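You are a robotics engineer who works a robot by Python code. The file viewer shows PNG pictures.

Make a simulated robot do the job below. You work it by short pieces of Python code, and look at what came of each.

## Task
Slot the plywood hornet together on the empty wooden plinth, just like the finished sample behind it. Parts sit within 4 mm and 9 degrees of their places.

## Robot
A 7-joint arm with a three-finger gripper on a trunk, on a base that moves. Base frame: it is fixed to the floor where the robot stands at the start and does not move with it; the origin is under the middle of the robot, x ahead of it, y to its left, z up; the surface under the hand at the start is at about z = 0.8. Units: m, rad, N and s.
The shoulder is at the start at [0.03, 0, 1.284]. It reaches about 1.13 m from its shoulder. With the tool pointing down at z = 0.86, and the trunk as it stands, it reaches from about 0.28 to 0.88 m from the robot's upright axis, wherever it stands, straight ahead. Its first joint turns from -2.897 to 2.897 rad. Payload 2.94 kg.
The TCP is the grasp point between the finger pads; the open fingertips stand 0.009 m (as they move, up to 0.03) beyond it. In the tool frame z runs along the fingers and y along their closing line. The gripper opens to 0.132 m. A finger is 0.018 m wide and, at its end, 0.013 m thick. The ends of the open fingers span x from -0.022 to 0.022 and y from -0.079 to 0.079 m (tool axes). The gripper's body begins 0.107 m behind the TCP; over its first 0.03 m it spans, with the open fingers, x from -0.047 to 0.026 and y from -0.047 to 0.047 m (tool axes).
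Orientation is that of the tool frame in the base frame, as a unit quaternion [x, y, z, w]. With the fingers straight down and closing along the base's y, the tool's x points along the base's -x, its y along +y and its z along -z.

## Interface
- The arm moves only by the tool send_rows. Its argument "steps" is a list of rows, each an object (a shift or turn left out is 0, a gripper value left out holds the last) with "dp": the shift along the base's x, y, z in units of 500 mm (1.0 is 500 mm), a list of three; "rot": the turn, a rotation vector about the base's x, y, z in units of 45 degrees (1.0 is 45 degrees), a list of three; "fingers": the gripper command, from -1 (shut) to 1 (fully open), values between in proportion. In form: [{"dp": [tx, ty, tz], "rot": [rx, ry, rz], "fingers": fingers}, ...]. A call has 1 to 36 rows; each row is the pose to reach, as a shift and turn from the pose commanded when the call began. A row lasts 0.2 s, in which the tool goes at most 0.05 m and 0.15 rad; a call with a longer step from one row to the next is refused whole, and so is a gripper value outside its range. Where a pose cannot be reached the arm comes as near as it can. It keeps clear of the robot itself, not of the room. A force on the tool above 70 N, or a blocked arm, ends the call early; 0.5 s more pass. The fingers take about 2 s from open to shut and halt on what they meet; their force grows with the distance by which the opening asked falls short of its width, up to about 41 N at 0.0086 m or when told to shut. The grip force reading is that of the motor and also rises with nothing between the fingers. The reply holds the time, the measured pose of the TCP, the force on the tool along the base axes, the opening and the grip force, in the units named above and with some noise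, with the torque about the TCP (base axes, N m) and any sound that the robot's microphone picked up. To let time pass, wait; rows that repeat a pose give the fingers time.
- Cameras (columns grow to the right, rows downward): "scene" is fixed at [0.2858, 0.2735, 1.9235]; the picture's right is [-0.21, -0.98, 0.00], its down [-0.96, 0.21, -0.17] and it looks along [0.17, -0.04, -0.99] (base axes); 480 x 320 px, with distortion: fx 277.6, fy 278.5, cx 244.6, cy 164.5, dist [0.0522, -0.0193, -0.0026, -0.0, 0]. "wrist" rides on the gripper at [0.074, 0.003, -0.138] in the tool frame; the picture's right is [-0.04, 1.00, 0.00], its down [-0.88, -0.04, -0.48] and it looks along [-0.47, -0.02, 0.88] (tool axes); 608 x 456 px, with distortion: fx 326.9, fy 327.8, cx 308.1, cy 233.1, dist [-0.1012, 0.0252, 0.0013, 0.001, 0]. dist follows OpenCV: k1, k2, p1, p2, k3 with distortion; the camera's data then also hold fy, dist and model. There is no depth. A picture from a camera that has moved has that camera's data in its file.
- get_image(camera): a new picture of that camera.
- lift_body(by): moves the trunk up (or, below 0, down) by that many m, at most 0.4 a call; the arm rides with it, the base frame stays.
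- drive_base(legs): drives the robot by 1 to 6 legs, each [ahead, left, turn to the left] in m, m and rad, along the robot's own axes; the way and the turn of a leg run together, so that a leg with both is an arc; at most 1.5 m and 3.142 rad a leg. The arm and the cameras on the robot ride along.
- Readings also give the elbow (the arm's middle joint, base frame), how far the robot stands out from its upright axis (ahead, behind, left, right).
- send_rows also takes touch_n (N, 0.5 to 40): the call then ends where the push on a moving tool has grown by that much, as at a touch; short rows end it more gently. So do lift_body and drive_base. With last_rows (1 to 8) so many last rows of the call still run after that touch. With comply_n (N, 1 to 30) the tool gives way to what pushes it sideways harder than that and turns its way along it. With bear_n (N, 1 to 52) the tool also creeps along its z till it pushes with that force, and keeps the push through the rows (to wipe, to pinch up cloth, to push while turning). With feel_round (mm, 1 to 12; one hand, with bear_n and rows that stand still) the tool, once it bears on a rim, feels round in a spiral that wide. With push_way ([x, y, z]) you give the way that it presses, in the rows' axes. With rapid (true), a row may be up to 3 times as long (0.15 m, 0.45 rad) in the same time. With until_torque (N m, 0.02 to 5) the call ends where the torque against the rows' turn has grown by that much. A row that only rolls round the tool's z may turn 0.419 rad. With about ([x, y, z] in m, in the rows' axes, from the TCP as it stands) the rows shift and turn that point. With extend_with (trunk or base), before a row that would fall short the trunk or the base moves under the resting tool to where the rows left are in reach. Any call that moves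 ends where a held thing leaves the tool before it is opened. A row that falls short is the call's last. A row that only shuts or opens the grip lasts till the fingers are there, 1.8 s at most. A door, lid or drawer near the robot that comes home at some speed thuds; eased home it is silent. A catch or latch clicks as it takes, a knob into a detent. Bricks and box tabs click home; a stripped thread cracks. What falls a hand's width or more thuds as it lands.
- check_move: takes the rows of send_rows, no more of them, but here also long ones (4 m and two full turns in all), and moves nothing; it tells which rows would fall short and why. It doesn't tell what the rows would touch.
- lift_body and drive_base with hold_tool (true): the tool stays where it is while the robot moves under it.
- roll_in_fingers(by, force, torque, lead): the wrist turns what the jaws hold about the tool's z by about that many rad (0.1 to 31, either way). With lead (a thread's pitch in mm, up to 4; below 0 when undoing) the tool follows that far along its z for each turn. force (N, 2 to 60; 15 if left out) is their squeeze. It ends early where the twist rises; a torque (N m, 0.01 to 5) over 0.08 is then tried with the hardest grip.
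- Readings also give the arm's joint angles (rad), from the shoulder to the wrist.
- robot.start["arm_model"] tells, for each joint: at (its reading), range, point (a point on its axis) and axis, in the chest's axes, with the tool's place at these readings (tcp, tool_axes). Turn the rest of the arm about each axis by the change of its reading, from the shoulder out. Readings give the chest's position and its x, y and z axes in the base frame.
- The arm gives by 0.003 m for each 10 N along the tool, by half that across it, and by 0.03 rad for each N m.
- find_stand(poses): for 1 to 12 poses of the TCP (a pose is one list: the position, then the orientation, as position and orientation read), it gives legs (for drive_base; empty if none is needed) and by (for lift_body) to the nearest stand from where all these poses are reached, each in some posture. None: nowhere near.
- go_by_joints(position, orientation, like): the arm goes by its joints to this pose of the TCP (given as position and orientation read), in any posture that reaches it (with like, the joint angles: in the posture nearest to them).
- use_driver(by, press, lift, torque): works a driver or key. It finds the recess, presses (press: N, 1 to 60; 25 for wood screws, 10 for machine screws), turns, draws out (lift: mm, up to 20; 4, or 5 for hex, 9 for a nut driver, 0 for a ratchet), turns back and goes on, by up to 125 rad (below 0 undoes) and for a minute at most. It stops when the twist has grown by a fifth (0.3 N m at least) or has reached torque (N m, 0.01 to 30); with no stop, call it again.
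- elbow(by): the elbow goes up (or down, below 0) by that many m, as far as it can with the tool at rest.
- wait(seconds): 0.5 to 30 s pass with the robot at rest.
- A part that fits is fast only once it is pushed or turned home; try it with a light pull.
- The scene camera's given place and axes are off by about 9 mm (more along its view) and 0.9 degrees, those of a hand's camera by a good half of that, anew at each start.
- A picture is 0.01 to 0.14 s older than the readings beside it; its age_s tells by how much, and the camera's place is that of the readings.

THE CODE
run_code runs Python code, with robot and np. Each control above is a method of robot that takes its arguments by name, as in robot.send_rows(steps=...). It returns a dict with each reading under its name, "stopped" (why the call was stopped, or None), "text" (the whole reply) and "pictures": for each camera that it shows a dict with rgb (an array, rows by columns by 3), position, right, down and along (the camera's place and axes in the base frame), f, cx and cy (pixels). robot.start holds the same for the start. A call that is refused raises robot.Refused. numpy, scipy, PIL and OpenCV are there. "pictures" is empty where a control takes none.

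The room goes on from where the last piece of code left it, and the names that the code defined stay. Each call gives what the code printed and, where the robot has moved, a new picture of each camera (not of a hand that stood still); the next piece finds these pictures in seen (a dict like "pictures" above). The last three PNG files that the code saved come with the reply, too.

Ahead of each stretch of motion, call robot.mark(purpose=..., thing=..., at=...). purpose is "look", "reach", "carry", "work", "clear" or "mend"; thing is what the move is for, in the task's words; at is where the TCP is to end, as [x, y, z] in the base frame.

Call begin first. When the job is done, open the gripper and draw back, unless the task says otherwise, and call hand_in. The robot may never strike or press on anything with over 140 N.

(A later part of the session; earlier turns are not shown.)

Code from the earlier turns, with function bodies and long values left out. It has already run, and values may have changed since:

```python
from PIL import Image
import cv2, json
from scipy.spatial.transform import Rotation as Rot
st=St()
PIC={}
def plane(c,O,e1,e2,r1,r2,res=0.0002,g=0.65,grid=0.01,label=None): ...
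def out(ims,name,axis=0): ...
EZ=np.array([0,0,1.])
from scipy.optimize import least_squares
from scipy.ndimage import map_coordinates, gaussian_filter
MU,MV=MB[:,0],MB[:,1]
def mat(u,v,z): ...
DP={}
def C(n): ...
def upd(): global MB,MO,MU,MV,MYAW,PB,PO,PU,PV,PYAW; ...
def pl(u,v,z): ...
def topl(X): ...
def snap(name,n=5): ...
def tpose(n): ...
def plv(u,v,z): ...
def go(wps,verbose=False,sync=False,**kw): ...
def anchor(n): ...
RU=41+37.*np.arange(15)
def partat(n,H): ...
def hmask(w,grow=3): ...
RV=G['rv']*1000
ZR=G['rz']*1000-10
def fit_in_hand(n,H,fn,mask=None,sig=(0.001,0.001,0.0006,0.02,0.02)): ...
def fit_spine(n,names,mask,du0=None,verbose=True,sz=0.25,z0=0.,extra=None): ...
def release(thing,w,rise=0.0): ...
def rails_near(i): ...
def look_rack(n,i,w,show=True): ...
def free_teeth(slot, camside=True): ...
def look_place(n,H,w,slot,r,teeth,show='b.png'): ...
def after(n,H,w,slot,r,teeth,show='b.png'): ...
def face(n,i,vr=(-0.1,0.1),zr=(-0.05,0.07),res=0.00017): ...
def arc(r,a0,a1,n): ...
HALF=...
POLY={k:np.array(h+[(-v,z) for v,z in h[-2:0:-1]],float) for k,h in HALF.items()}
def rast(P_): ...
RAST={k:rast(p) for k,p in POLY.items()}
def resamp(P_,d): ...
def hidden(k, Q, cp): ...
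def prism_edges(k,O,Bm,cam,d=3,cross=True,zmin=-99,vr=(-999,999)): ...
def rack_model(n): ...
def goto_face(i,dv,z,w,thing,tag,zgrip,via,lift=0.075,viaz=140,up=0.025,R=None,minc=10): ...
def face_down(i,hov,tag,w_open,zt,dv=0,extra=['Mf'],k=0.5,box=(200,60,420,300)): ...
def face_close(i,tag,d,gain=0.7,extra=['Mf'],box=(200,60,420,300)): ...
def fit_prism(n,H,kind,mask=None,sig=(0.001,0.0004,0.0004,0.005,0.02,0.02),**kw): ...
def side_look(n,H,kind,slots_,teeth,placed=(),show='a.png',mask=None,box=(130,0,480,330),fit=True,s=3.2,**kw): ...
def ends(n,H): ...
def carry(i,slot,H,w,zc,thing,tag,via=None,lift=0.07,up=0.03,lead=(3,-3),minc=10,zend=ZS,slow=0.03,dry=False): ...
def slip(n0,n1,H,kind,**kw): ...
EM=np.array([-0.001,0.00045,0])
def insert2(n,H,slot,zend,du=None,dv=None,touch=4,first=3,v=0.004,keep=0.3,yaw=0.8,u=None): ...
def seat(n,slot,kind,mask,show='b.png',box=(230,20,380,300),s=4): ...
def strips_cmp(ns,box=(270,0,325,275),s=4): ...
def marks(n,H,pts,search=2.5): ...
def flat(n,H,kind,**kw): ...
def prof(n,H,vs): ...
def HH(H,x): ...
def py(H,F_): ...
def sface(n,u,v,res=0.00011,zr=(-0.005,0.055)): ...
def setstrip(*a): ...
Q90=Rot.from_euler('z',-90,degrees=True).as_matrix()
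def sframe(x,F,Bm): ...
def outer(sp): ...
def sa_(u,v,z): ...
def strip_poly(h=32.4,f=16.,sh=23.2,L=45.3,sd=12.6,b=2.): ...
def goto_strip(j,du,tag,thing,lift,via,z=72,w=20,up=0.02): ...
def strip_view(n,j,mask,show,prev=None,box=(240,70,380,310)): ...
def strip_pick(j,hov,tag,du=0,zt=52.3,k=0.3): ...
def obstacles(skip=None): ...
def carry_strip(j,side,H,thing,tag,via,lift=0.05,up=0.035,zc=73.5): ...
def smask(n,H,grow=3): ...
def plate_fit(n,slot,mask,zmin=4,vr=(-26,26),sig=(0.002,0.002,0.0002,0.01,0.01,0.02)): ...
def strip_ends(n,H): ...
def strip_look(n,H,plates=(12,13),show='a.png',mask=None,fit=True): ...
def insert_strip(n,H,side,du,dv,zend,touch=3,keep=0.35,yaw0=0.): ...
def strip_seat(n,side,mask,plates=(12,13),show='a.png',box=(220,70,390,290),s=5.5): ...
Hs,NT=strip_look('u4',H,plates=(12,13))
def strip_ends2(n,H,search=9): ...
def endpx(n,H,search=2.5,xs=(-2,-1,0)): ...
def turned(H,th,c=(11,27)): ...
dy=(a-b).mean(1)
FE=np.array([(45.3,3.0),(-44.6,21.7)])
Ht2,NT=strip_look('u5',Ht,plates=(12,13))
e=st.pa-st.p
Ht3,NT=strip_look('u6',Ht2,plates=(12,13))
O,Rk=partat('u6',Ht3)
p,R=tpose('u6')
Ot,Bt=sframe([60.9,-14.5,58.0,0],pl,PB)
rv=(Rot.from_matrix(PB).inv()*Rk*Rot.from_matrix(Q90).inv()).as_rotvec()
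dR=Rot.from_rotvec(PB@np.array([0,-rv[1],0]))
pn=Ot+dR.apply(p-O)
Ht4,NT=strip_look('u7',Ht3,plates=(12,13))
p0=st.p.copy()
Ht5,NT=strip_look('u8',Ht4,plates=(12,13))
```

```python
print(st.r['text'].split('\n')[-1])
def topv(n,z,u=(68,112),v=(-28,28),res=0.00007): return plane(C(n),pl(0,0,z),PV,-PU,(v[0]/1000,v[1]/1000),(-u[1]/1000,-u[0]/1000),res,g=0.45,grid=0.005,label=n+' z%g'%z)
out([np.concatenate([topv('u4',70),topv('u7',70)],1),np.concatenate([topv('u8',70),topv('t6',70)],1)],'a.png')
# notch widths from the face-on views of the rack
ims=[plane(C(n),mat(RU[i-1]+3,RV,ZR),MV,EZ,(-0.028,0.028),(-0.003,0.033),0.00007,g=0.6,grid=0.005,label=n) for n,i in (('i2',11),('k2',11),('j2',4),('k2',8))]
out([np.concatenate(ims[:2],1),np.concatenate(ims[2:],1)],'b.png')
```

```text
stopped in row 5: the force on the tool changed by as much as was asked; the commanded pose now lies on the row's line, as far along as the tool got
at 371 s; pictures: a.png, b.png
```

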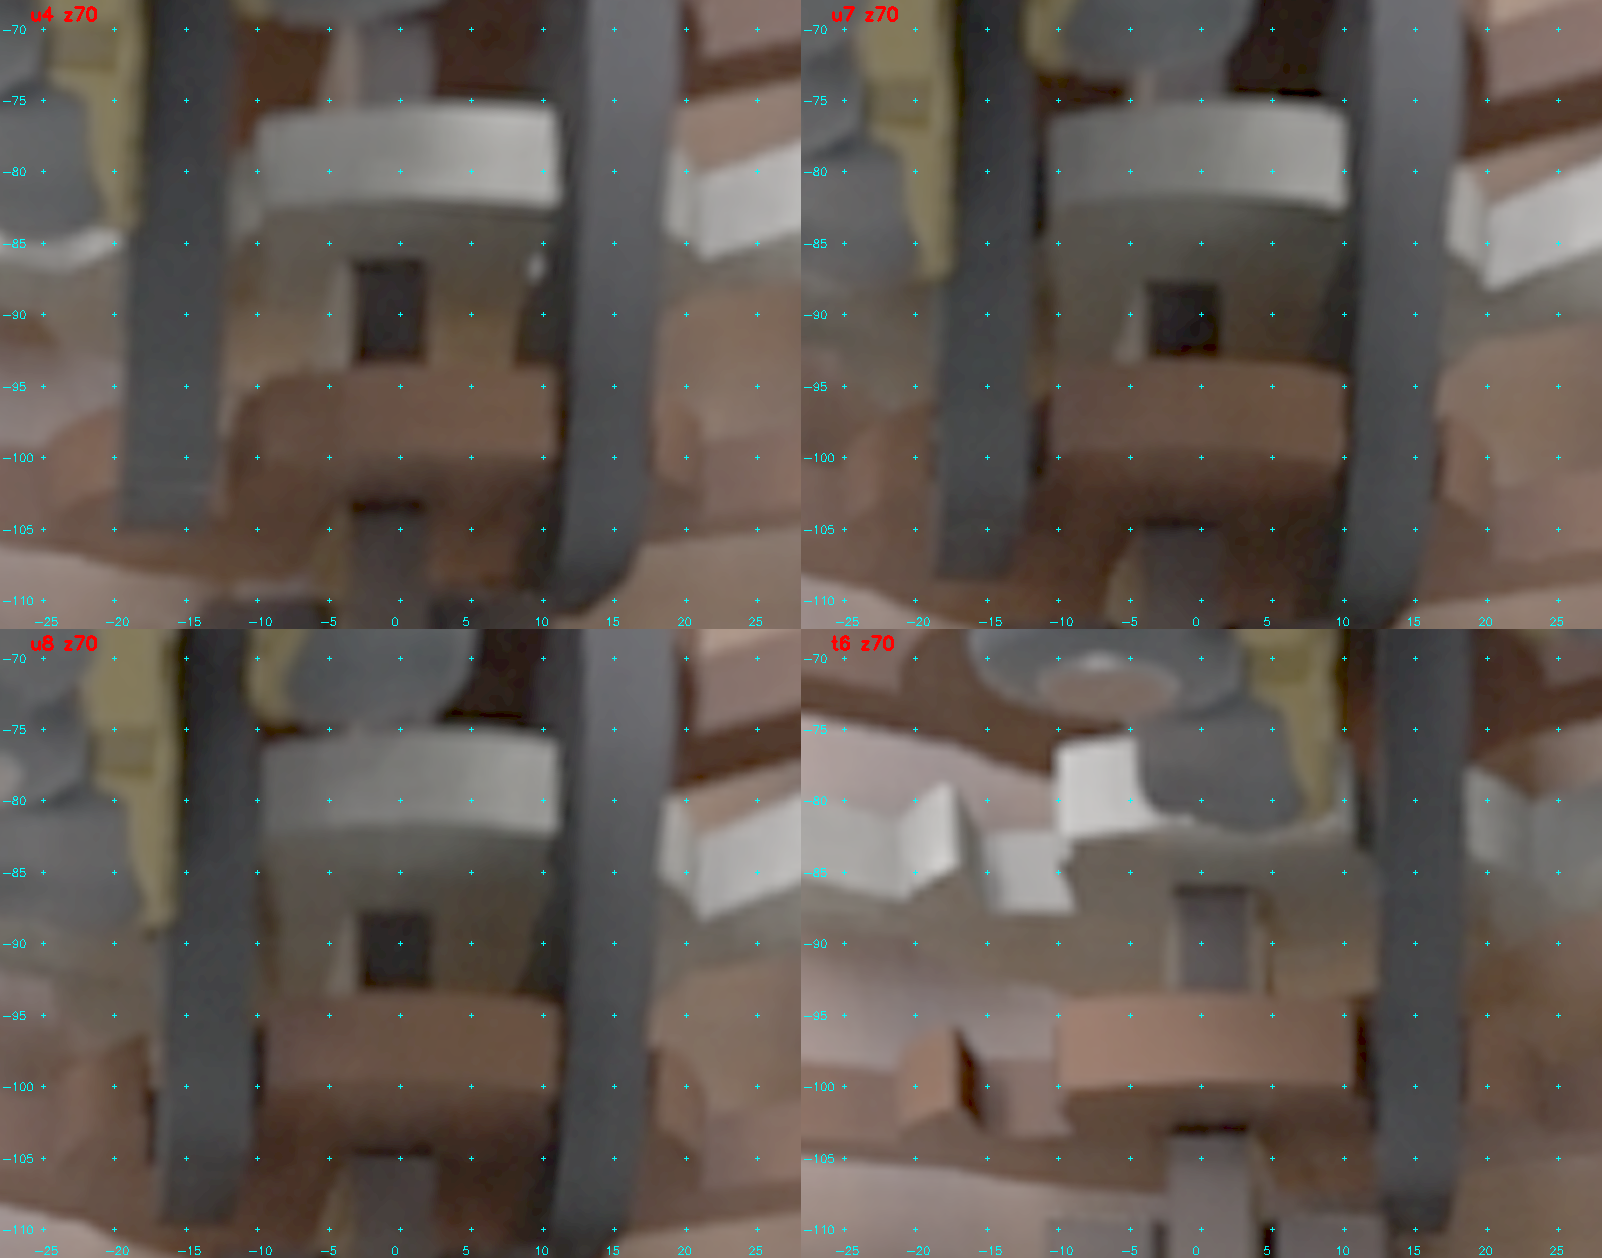

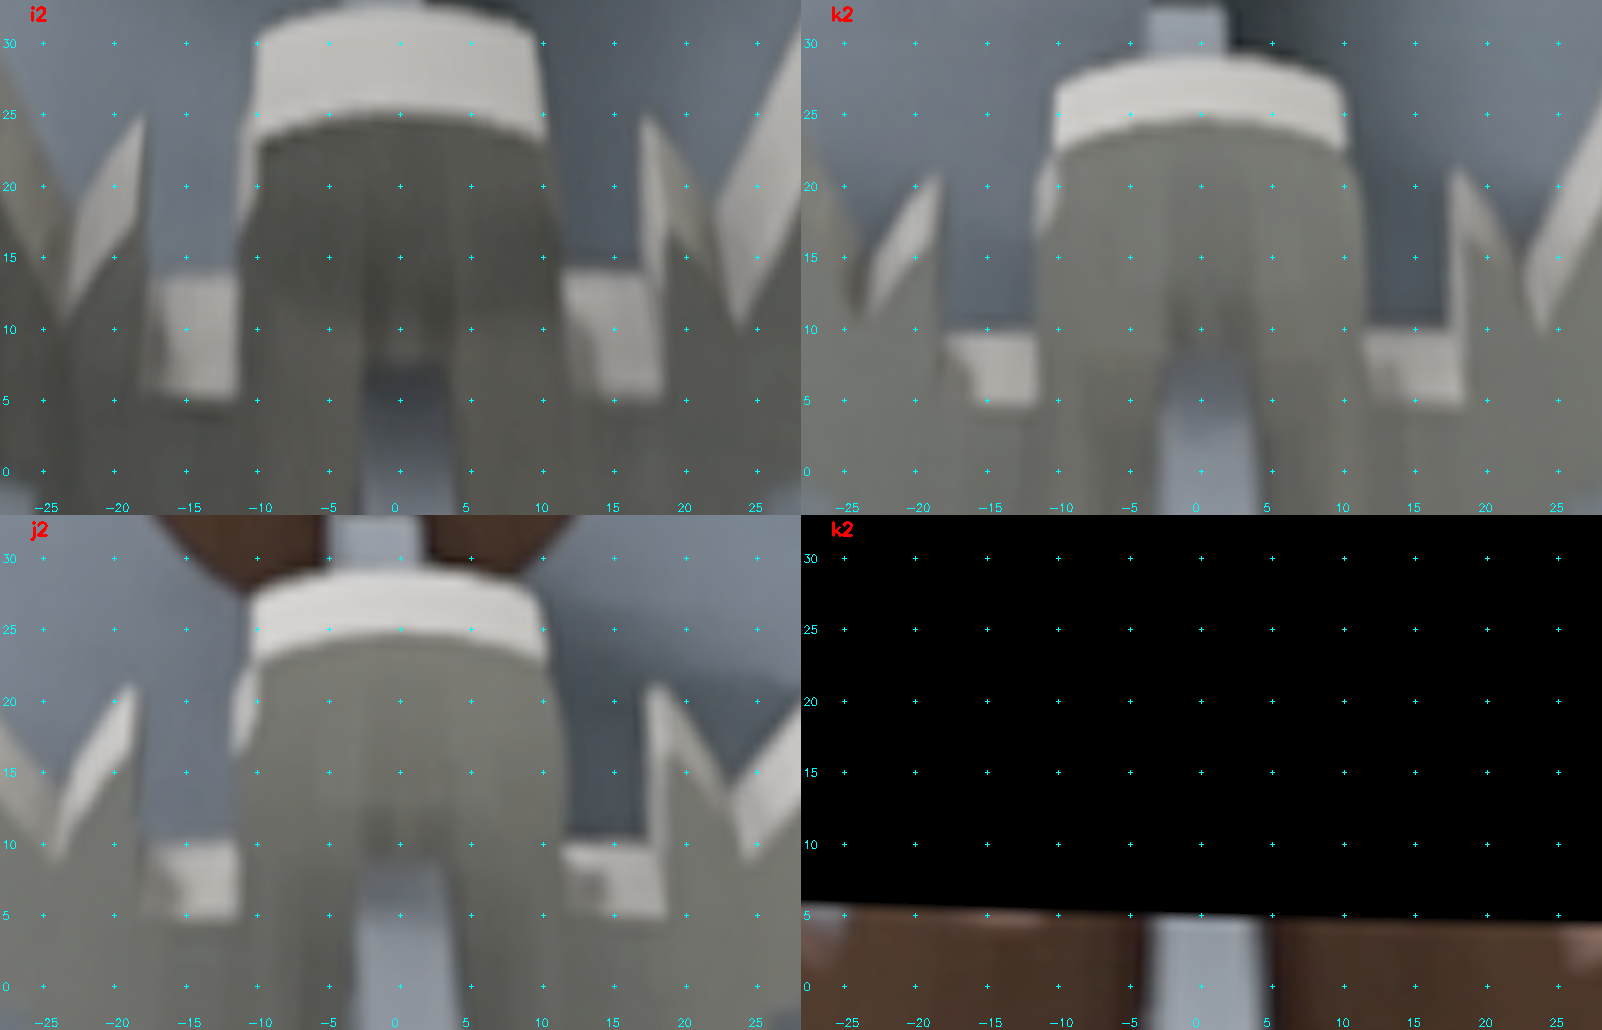

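```python
top=arc(25.2,90,66.3,4)+[(11.5,16.5),(11.5,5.0),(18.5,5.0),(18.5,16.9),(18.9,16.7)]
for k in ('legs','wingL','wingS'):
    h=top+HALF[k][8:]; POLY[k]=np.array(h+[(-v,z) for v,z in h[-2:0:-1]],float); RAST[k]=rast(POLY[k])
anchor('u8')
robot.mark(purpose='mend',thing='second black thorax strip',at=(st.p+plv(-0.4,-0.8,0.3)).tolist())
r=go([(st.p+plv(-0.4,-0.8,0.3),None,None)],v=0.0005,ease=False)
snap('u9'); Ht6,NT=strip_look('u9',Ht5,plates=(12,13)); print(topl(tpose('u9')[0]))
out([np.concatenate([topv('u9',57,u=(90,120),v=(-25,25)),topv('u8',57,u=(90,120),v=(-25,25))],1),np.concatenate([topv('t5',57,u=(90,120),v=(-25,25)),topv('u4',57,u=(90,120),v=(-25,25))],1)],'b.png')
```

```text
t 371.5 n 2 p [0.3757 0.5446 0.9328] F [0.0, 0.5, -0.1] T [-0.04, 0.01, 0.01] w 0.006 gf 40.4 | err mm [ 0.1 -0.3 -0.5] deg [ 0.08  0.04 -0.01] 
refine u9 62 rms px 0.29 [-0.1  -0.05  0.01] [ 0.23 -0.41  0.21]
slot 12 off [0.17 0.8  0.03] deg [ 0.07  0.08 -0.  ] 51 notches near/far [array([0.2, 0.8]), array([0.2, 0.8])]
slot 13 off [-0.05  0.92  0.06] deg [ 0.25  0.15 -1.39] 76 notches near/far [array([-0.4,  0.9]), array([0.3, 0.9])]
in-hand shift mm [-0.05 -0.   -0.  ] deg [ 0.   -0.02 -0.01] 87 105
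ends [array([0.25, 0.26, 1.71, 2.3 ]), array([-0.06, -0.12, -3.64, -2.05])]
strip at [ 61.7 -14.4  56.3] deg [-0.03  0.28  0.08]
[ 74.7 -14.7 107.7]
at 371 s; pictures: scene, wrist, a.png, b.png
```

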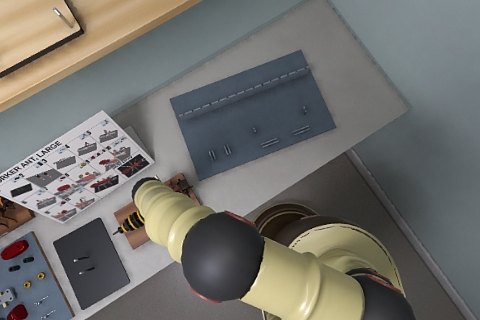

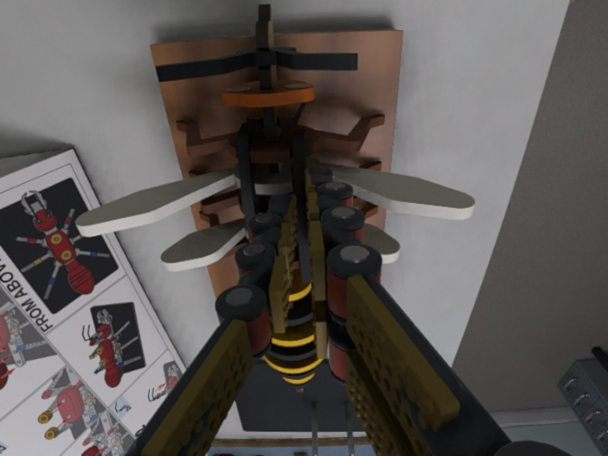

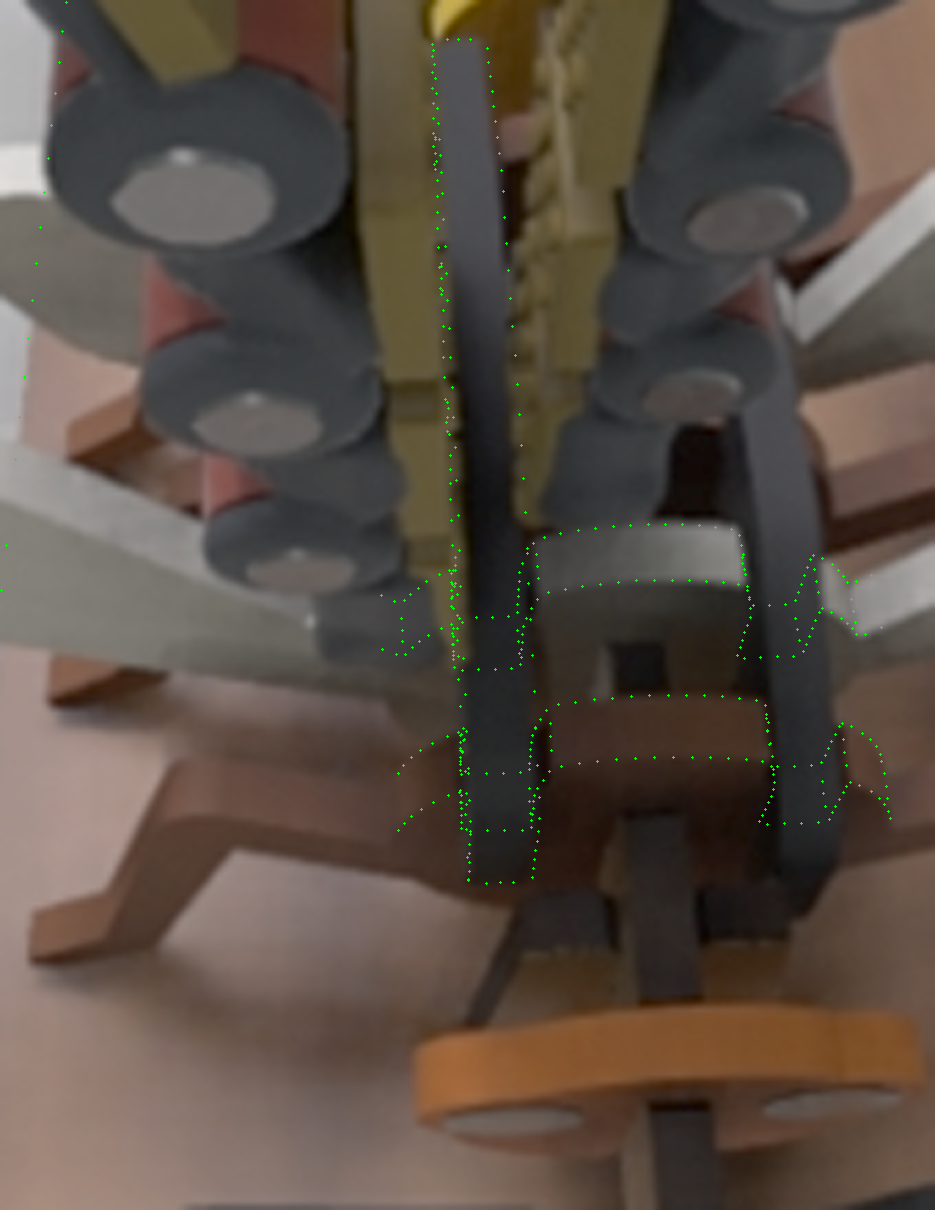

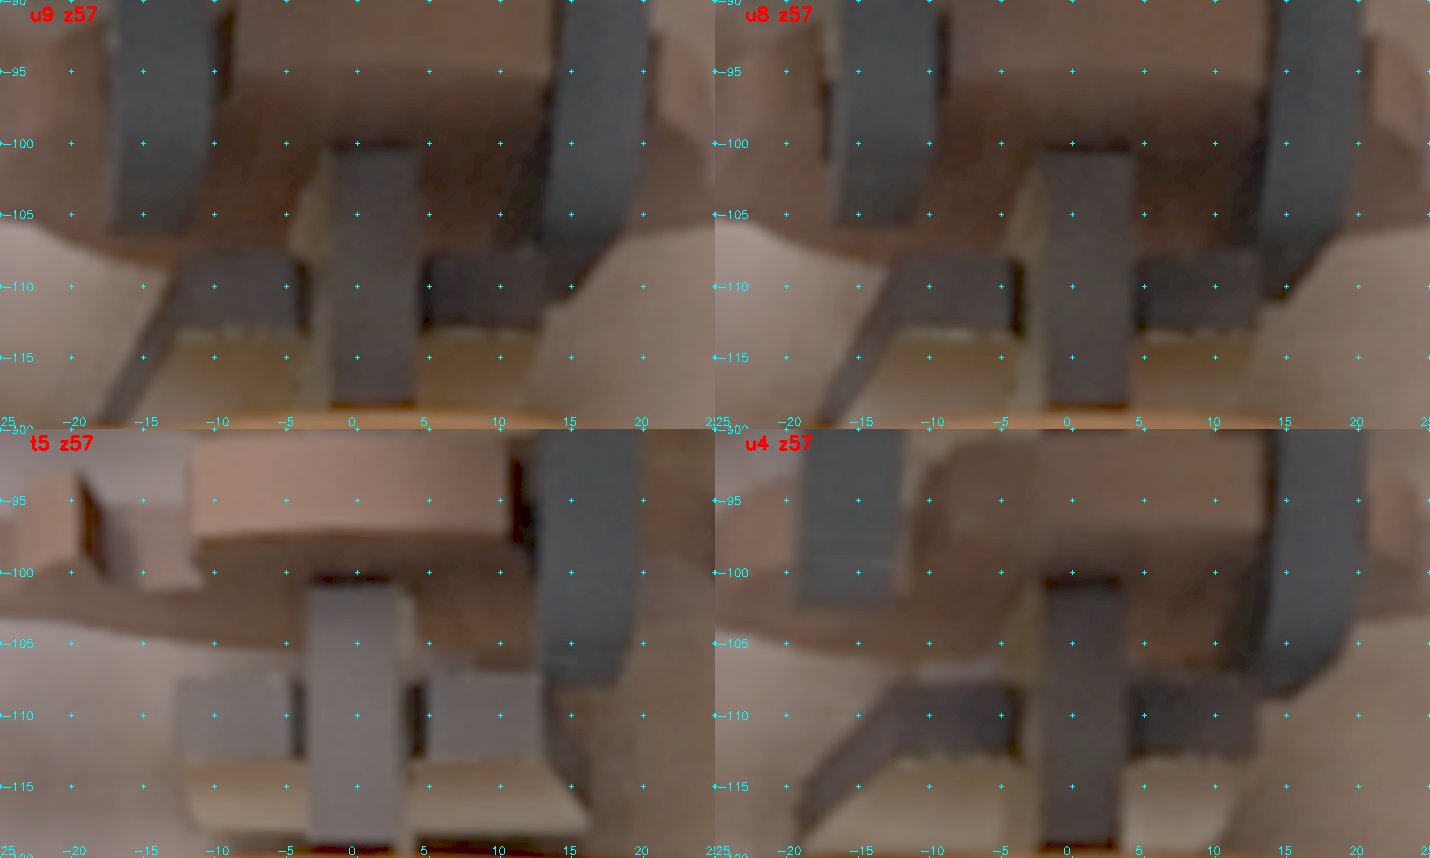

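```python
p0=st.p.copy()
robot.mark(purpose='carry',thing='second black thorax strip',at=(p0+plv(-0.9,-0.2,-6.7)).tolist())
r=go([(p0+plv(-0.9,-0.2,0),None,None),(p0+plv(-0.9,-0.2,-6.7),None,None)],v=[0.0005,0.0012],ease=False,blend=0,touch_n=5)
snap('v1'); Ht7,NT=strip_look('v1',Ht6,plates=(12,13)); print(topl(tpose('v1')[0]))
```

```text
STOP: stopped in row 7: the force on the tool changed by as much as was asked; th
t 373.3 n 8 p [0.3743 0.5471 0.9328] F [0.2, -0.8, 0.8] T [-0.02, 0.01, 0.04] w 0.006 gf 40.3 | err mm [-0.8  1.5 -0.4] deg [0.07 0.04 0.  ] 
refine v1 63 rms px 0.27 [-0.08 -0.06  0.  ] [ 0.55 -0.78  0.08]
slot 12 off [-0.03  0.73  0.04] deg [ 0.19  0.25 -0.16] 56 notches near/far [array([0. , 0.7]), array([0.1, 0.7])]
slot 13 off [-0.19  0.61  0.14] deg [ 0.92  0.8  -2.23] 74 notches near/far [array([-0.6,  0.4]), array([0.5, 0.4])]
in-hand shift mm [ 0.04  0.   -0.  ] deg [ 0.   -0.04 -0.05] 83 105
ends [array([0.3 , 0.3 , 0.27, 0.22]), array([-5.22, -2.66, -1.38,  0.4 ])]
strip at [ 59.2 -14.7  56.2] deg [-0.06  0.28  0.05]
[ 72.3 -14.9 107.7]
at 373 s; pictures: scene, wrist, a.png
```

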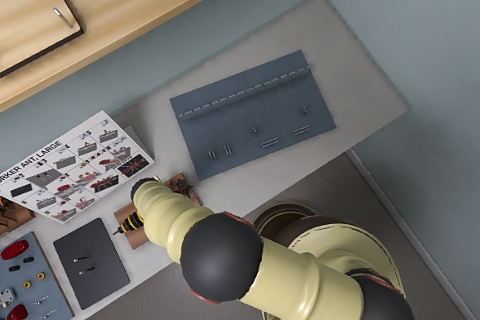

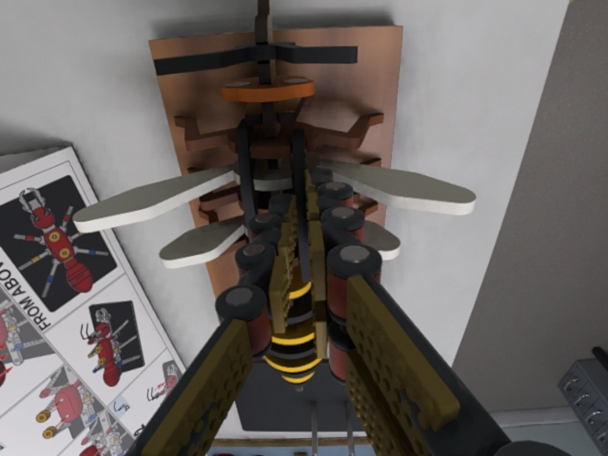

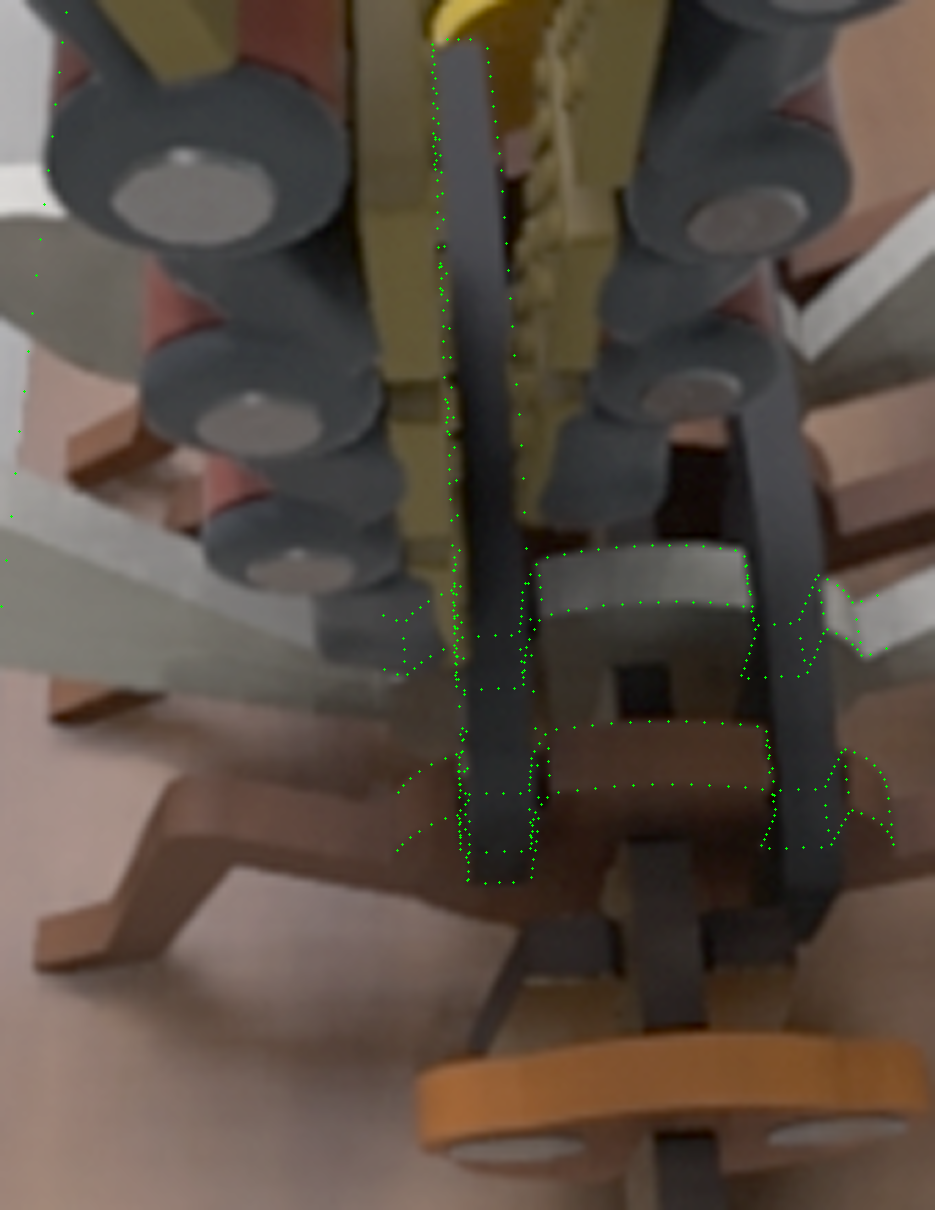

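```python
dp=DP['v1'].copy(); snap('v1',n=20); DP['v1']=dp
def enh(n,box,s,lo=8,hi=95):
    a=PIC[n]['rgb'][box[1]:box[3],box[0]:box[2]].astype(float); a=(np.clip((a-lo)/(hi-lo),0,1)**0.75*255).astype(np.uint8)
    return cv2.resize(a[::-1,::-1].copy(),None,fx=s,fy=s,interpolation=cv2.INTER_CUBIC)
out([enh(n,(275,115,325,300),6) for n in ('u3','u4','u5','u6','v1')],'a.png',1)
Image.fromarray(enh('v1',(225,100,335,215),11)).save('b.png')
s=robot.get_image(camera='scene')['pictures']['scene']; Image.fromarray(cv2.resize(s['rgb'][150:260,100:220],None,fx=8,fy=8,interpolation=cv2.INTER_CUBIC)).save('c.png')
```

```text
at 373 s; pictures: a.png, b.png, c.png
```

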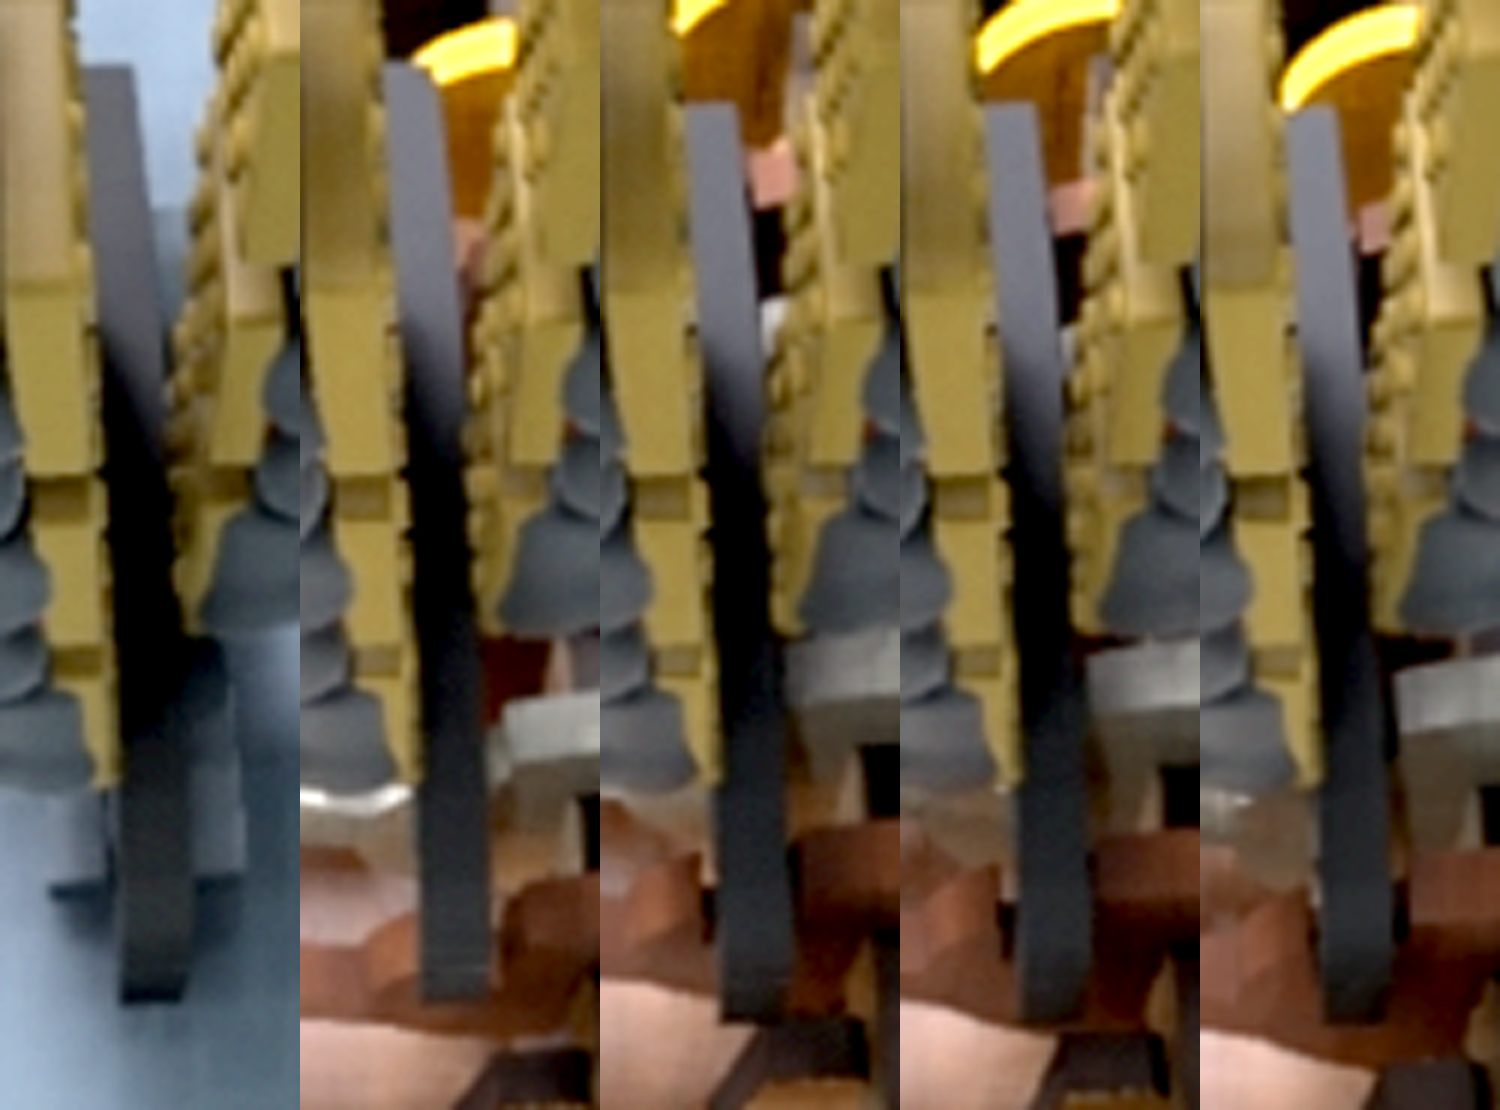

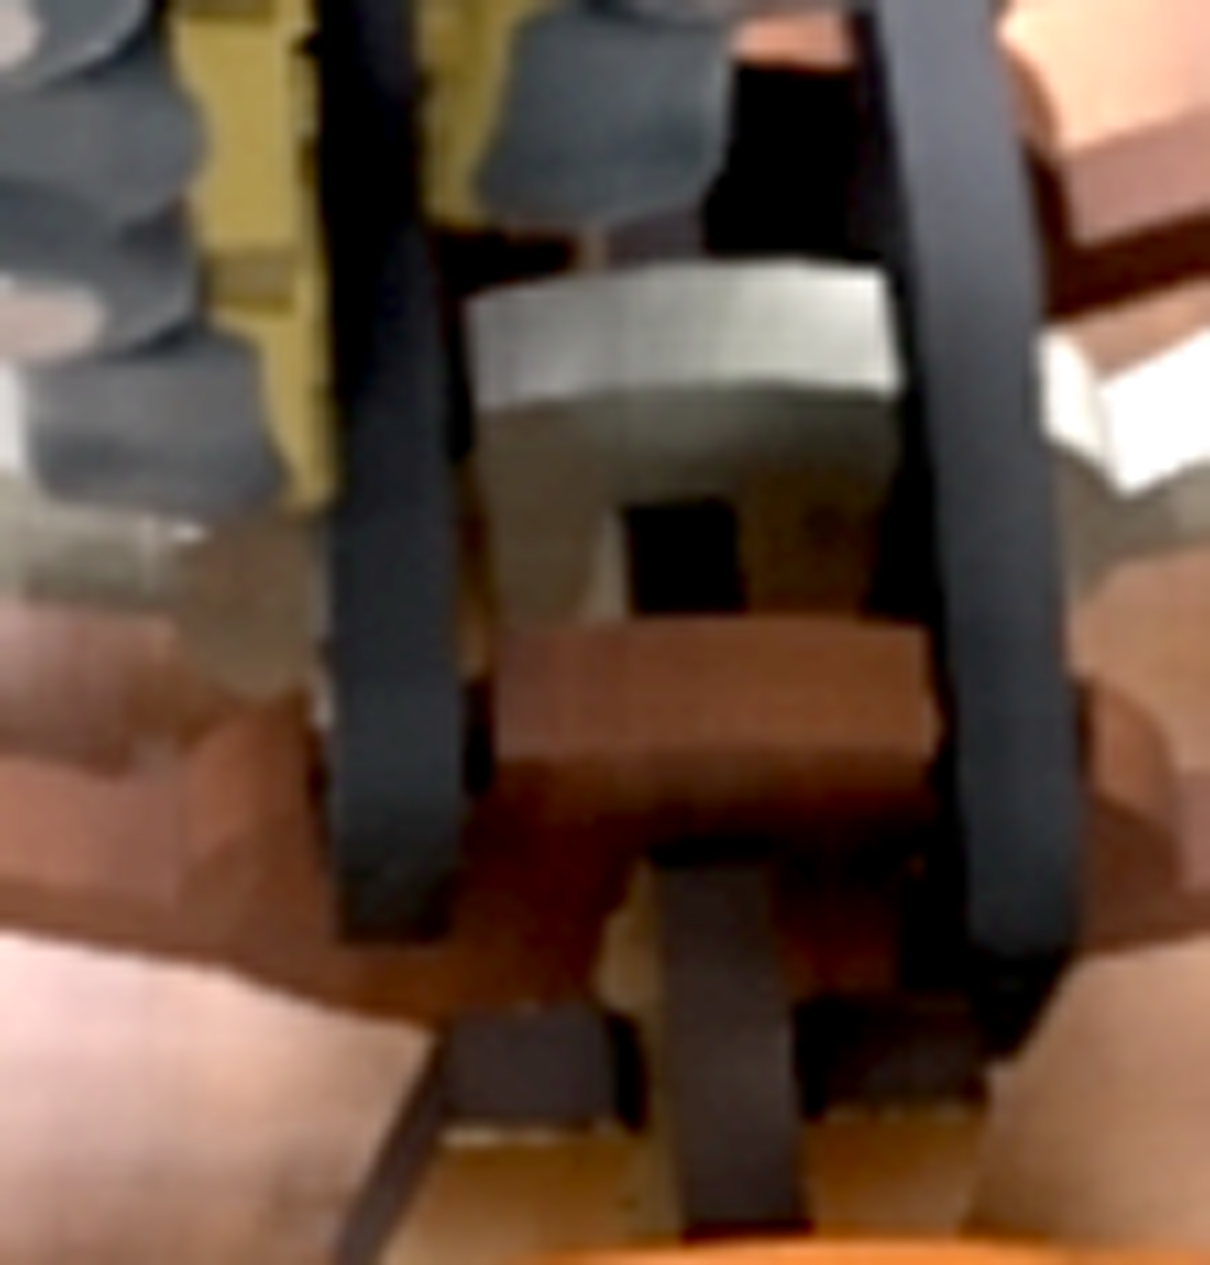

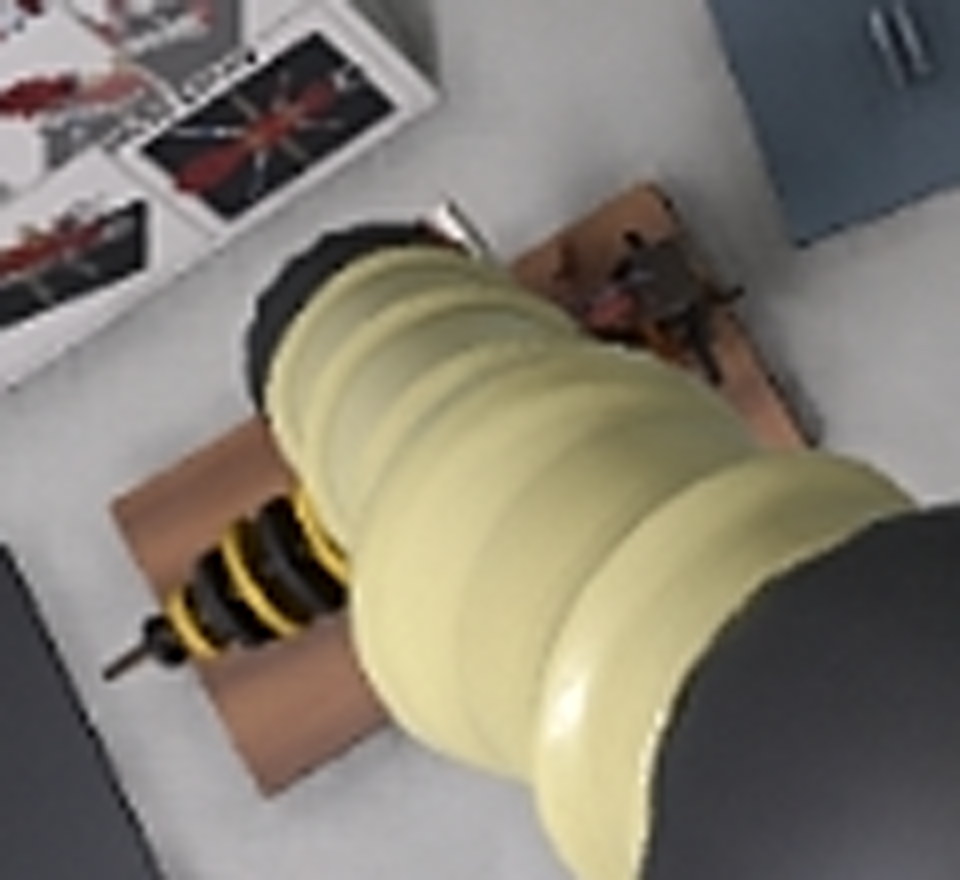

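```python
g=robot.get_image(camera='wrist'); print([k for k in g if k!='pictures'])
def ft(n=4):
    F=[];T=[]
    for i in range(n):
        r=robot.wait(seconds=0.5); F.append(r['ft_force']); T.append(r['ft_torque'])
    return np.mean(F,0)@PB,np.mean(T,0)@PB
anchor('v1')
robot.mark(purpose='mend',thing='second black thorax strip',at=(st.p+plv(1.0,0,-1.8)).tolist())
r=go([(st.p+plv(1.0,0,-1.8),None,None)],v=0.0007,ease=False,hold=3)
F,T=ft(2); print('F uvz',F.round(2),'T uvz',T.round(3))
snap('v2',n=10); Ht7,NT=strip_look('v2',Ht6,plates=(12,13)); print(topl(tpose('v2')[0])); print(endpx('v2',Ht6,search=3,xs=(-1,0,1,2)).round(2))
```

```text
['stopped', 'text', 'taken']
t 374.5 n 6 p [0.3737 0.5466 0.9325] F [0.8, -0.2, 6.0] T [-0.1, -0.09, 0.03] w 0.006 gf 40.5 | err mm [-1.6  1.4  1.6] deg [ 0.02 -0.17  0.04] ['mean force: [0.66, 0.0, 5.84]']
F uvz [0.25 0.71 5.9 ] T uvz [ 0.066 -0.172  0.035]
refine v2 63 rms px 0.31 [-0.08 -0.06  0.01] [ 0.54 -0.69 -0.15]
slot 12 off [0.08 0.49 0.03] deg [0.04 0.29 0.08] 52 notches near/far [array([0.2, 0.5]), array([0.1, 0.5])]
slot 13 off [0.4  0.21 0.13] deg [ 0.87  1.12 -1.6 ] 72 notches near/far [array([0.2, 0. ]), array([1., 0.])]
in-hand shift mm [ 0.08  0.   -0.  ] deg [ 0.    0.04 -0.13] 89 105
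ends [array([0.36, 0.33, 0.28, 0.32]), array([-2.72, -2.86, -1.45,  0.51])]
strip at [ 59.6 -15.3  55.6] deg [0.19 0.14 0.02]
[ 72.5 -15.7 107.1]
[[128.46 128.46 128.43 128.26]
 [286.95 284.92 282.9  281.35]]
at 376 s; pictures: scene, wrist, a.png
```

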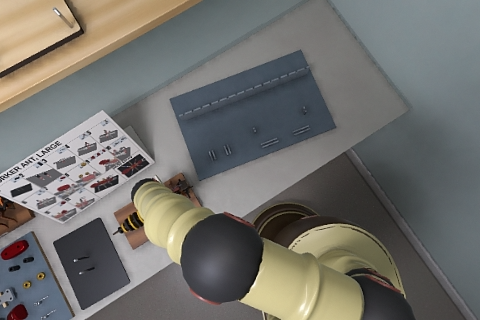

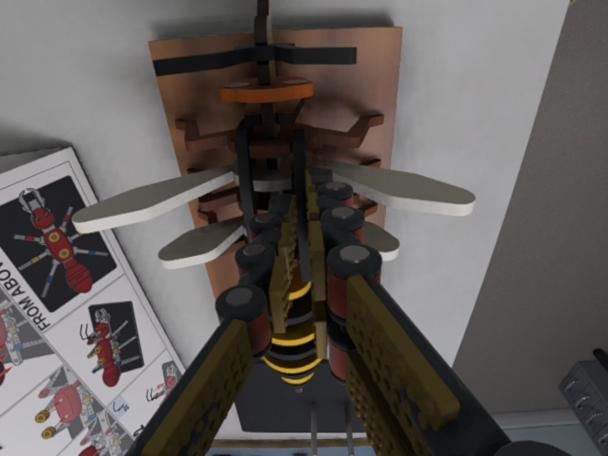

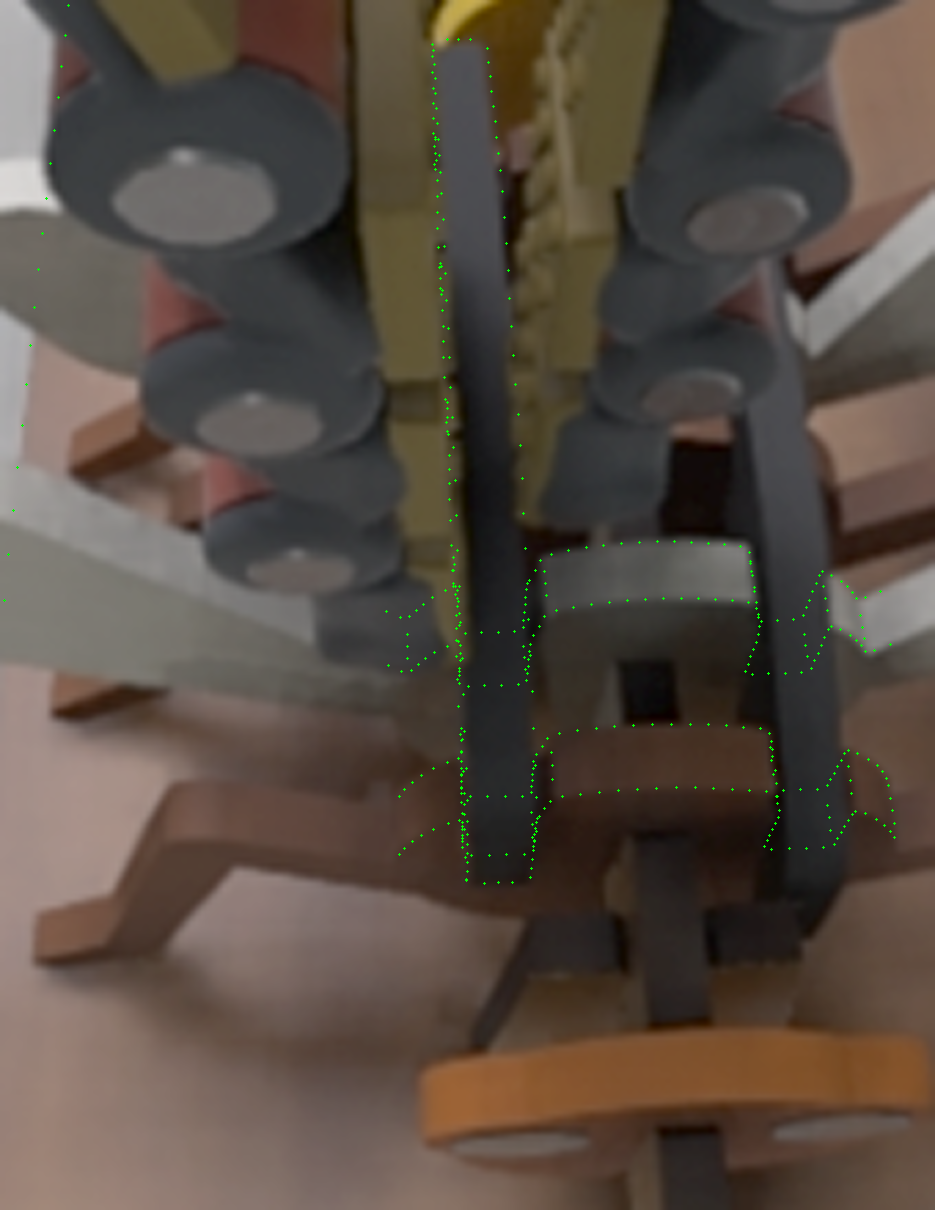

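```python
import matplotlib; matplotlib.use('Agg'); import matplotlib.pyplot as plt
fig,ax=plt.subplots(1,3,figsize=(16,7))
for n in ('u3','u4','u5','u6','u9','v1','v2'):
    g=PIC[n]['rgb'].astype(float); ys=np.arange(122,165,0.25); xs=np.interp(ys,[130,165],[299.7,299.7])
    p=np.mean([map_coordinates(g.mean(2),[ys,xs+o],order=3) for o in (-2,-1,0,1,2)],0); ax[0].plot(ys,p,label=n)
    # side edges from the colour change
    yy=np.arange(130,176,1.); L=[];Rr=[]
    for y in yy:
        xx=np.arange(288,312,0.1); c=np.stack([map_coordinates(g[...,k],[np.full(len(xx),y),xx],order=3) for k in range(3)],1); d=np.linalg.norm(np.gradient(c,axis=0),axis=1)
        a=(xx>291.5)&(xx<296.5); b=(xx>302.5)&(xx<308); L.append(xx[a][d[a].argmax()]); Rr.append(xx[b][d[b].argmax()])
    ax[1].plot(yy,L,label=n); ax[2].plot(yy,np.array(Rr)-np.array(L),label=n)
ax[0].set_ylim(20,60); ax[0].legend(); [a.grid() for a in ax]; plt.tight_layout(); plt.savefig('a.png',dpi=90)
def moved(H,th,s,dl):
    Hh=turned(H,th,(11,27)); return Hh[0]+H[1].apply([0,s/1000,-dl/1000]),Hh[1]
FE2=np.array([(45.3,3.0),(45.3,19.5),(44.6,21.7),(42.7,23.2),(16,32.4),(-44.6,21.7)])
print('grasp',py(Hs,FE2).round(1))
for th in (0,1.6,3,4.3,5.6):
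    x=least_squares(lambda x:py(moved(Hs,th,*x),FE)-py(Hs,FE)-dy,[0,0]).x; Hh=moved(Hs,th,*x); O,Rk=partat('v2',Hh)
    print(th,x.round(2),py(Hh,FE2).round(1),'origin',topl(O),'outer tooth inner corner',topl(O+Rk.apply([0,0.0406,0.0017])))
```

```text
Traceback (most recent call last):
  File "code149", line 1, in <module>
    import matplotlib; matplotlib.use('Agg'); import matplotlib.pyplot as plt
    ^^^^^^^^^^^^^^^^^
ModuleNotFoundError: No module named 'matplotlib'
at 376 s; pictures: none, as the robot has not moved
```

```python
np.set_printoptions(linewidth=220)
ys=np.arange(125,150,1.); print('y  ',ys.astype(int))
for n in ('u3','u4','u5','u6','u9','v1','v2'):
    g=PIC[n]['rgb'].astype(float); p=np.mean([map_coordinates(g.mean(2),[ys,299.7+0*ys+o],order=3) for o in (-2,-1,0,1,2)],0); print(n,p.round(1))
yy=np.arange(130,150,1.); print('y  ',yy.astype(int))
for n in ('u3','u4','u5','u9','v1','v2'):
    g=PIC[n]['rgb'].astype(float); L=[];Rr=[]
    for y in yy:
        xx=np.arange(288,312,0.05); c=np.stack([map_coordinates(g[...,k],[np.full(len(xx),y),xx],order=3) for k in range(3)],1); d=np.abs(np.gradient(c[:,0]-c[:,2]))
        a=(xx>291.5)&(xx<296.5); b=(xx>302.5)&(xx<308); L.append(xx[a][d[a].argmax()]); Rr.append(xx[b][d[b].argmax()])
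    print(n,'L',(np.array(L)-290).round(1)); print(n,'W',(np.array(Rr)-L).round(1))
def moved(H,th,s,dl):
    Hh=turned(H,th,(11,27)); return Hh[0]+H[1].apply([0,s/1000,-dl/1000]),Hh[1]
FE2=np.array([(45.3,3.0),(45.3,19.5),(44.6,21.7),(42.7,23.2),(16,32.4),(-44.6,21.7)])
print('grasp',py(Hs,FE2).round(1))
for th in (0,1.6,3,4.3,5.6):
    x=least_squares(lambda x:py(moved(Hs,th,*x),FE)-py(Hs,FE)-dy,[0,0]).x; Hh=moved(Hs,th,*x); O,Rk=partat('v2',Hh)
    print(th,x.round(2),py(Hh,FE2).round(1),'origin',topl(O),'outer tooth inner corner',topl(O+Rk.apply([0,0.0406,0.0017])))
out([enh(n,(285,120,315,165),16,15,70) for n in ('u4','u5','v2')],'a.png',1)
```

```text
y   [125 126 127 128 129 130 131 132 133 134 135 136 137 138 139 140 141 142 143 144 145 146 147 148 149]
u3 [36.7 35.3 33.8 32.4 31.4 31.  28.4 19.9 10.   9.  10.6 12.3 13.3 14.  13.8 14.  14.5 15.4 16.1 17.  17.5 17.4 17.4 17.2 17.7]
u4 [44.3 42.4 28.8 20.4 21.1 22.4 22.8 19.8 16.2 17.1 18.  18.6 19.  19.9 18.3 18.4 19.2 18.5 18.1 17.9 18.7 18.5 18.8 18.8 18.1]
u5 [23.9 27.1 30.6 30.7 15.2  9.3 10.9 11.8 12.1 12.9 14.3 14.2 13.8 14.3 15.4 15.6 16.3 16.7 16.9 16.7 16.9 16.6 16.5 16.2 16.1]
u6 [32.  31.5 21.6 15.2 10.9 10.3 11.3 11.5 12.2 12.8 13.9 13.7 13.2 13.6 14.4 14.5 15.2 15.8 16.3 16.2 16.2 16.  15.9 15.8 15.9]
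u9 [22.9 15.4 14.4 14.3 10.8  9.6  9.5  9.8 10.  11.  12.  11.8 11.3 11.8 13.  13.1 13.9 14.9 15.8 16.1 16.6 16.7 16.7 16.5 16.6]
v1 [16.8 16.9 16.8 15.6 11.1  9.9 10.3 10.5 10.7 10.9 11.1 11.7 11.7 12.1 12.9 13.6 13.9 15.  16.1 16.2 16.7 16.9 17.  16.8 16.9]
v2 [17.1 17.2 17.2 15.4 10.8  9.8 10.3 10.3 10.  10.4 11.2 11.  10.6 11.  12.  12.4 13.3 14.  14.5 15.1 15.5 15.5 15.7 15.5 15.5]
y   [130 131 132 133 134 135 136 137 138 139 140 141 142 143 144 145 146 147 148 149]
u3 L [6.4 2.5 3.9 3.4 2.6 3.2 2.4 2.5 1.7 3.6 5.4 2.4 3.2 3.4 1.6 2.5 1.5 3.4 4.2 1.5]
u3 W [ 7.  12.9 11.  12.9 12.  11.4 13.1 12.6 12.7 11.5  8.1 11.6 10.4 10.1 12.9 12.9 14.  11.7 10.9 12.6]
u4 L [3.5 4.  3.4 3.  3.4 3.7 3.3 3.3 3.3 2.8 2.6 2.4 2.9 2.5 3.3 3.1 2.6 3.1 3.1 2.5]
u4 W [14.2 10.5 10.3 11.5 11.7 11.7 12.1 11.8 11.6 11.9 12.2 13.  12.1 12.7 11.4 12.  12.2 11.6 12.1 11.1]
u5 L [4.6 3.5 4.1 3.6 4.2 3.8 2.6 2.4 1.7 2.6 2.3 2.2 2.4 2.5 2.7 2.3 2.  1.5 2.5 1.8]
u5 W [10.6 11.1 11.1 11.9 10.4 11.6 12.5 12.5 12.8 13.  13.1 12.9 13.  13.9 13.  14.3 14.9 15.2 15.2 15.8]
u9 L [4.5 3.5 3.  3.6 2.4 2.6 2.4 2.7 1.5 3.4 1.6 3.2 2.5 3.1 2.5 3.3 1.9 2.5 1.5 2.3]
u9 W [10.2 11.3 12.3 11.  12.4 12.1 12.2 12.8 13.9 12.1 13.9 12.9 12.4 13.1 12.5 11.5 14.3 13.1 14.1 13.2]
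v1 L [3.5 3.6 2.9 2.6 1.6 2.7 2.7 1.5 1.6 2.6 1.5 1.6 1.5 1.6 2.3 1.5 1.5 1.5 1.5 1.5]
v1 W [11.3 11.7 10.7 12.1 13.7 12.7 12.9 13.4 14.  13.  14.1 14.8 14.2 14.6 13.9 14.  14.  13.2 13.4 14.8]
v2 L [3.2 2.8 2.5 1.6 2.6 3.3 1.8 1.7 2.4 2.6 3.1 1.5 1.5 1.5 2.5 1.5 1.5 2.4 2.  1.6]
v2 W [11.2 10.8 11.1 12.8 11.7 11.1 12.6 12.  11.4 12.1 12.1 13.7 13.7 13.5 12.4 13.7 13.5 12.2 12.6 13.1]
grasp [132.3 138.9 141.4 146.  204.3 288.8]
0 [0.77 5.41] [128.9 135.1 137.4 141.9 198.7 282.4] origin [ 57.  -15.2  51.2] outer tooth inner corner [ 97.6 -15.1  48.8]
1.6 [0.58 3.89] [128.9 136.1 138.6 143.2 200.6 282.4] origin [ 57.7 -15.2  52.4] outer tooth inner corner [ 98.3 -15.1  51.1]
3 [0.45 2.46] [128.9 137.  139.6 144.3 202.3 282.4] origin [ 58.3 -15.2  53.5] outer tooth inner corner [ 99.  -15.2  53.2]
4.3 [0.38 1.05] [128.9 137.9 140.6 145.5 203.9 282.4] origin [ 59.  -15.2  54.6] outer tooth inner corner [ 99.6 -15.2  55.3]
5.6 [ 0.33 -0.44] [128.9 138.8 141.7 146.6 205.5 282.4] origin [ 59.7 -15.3  55.9] outer tooth inner corner [100.3 -15.2  57.5]
at 376 s; pictures: a.png
```

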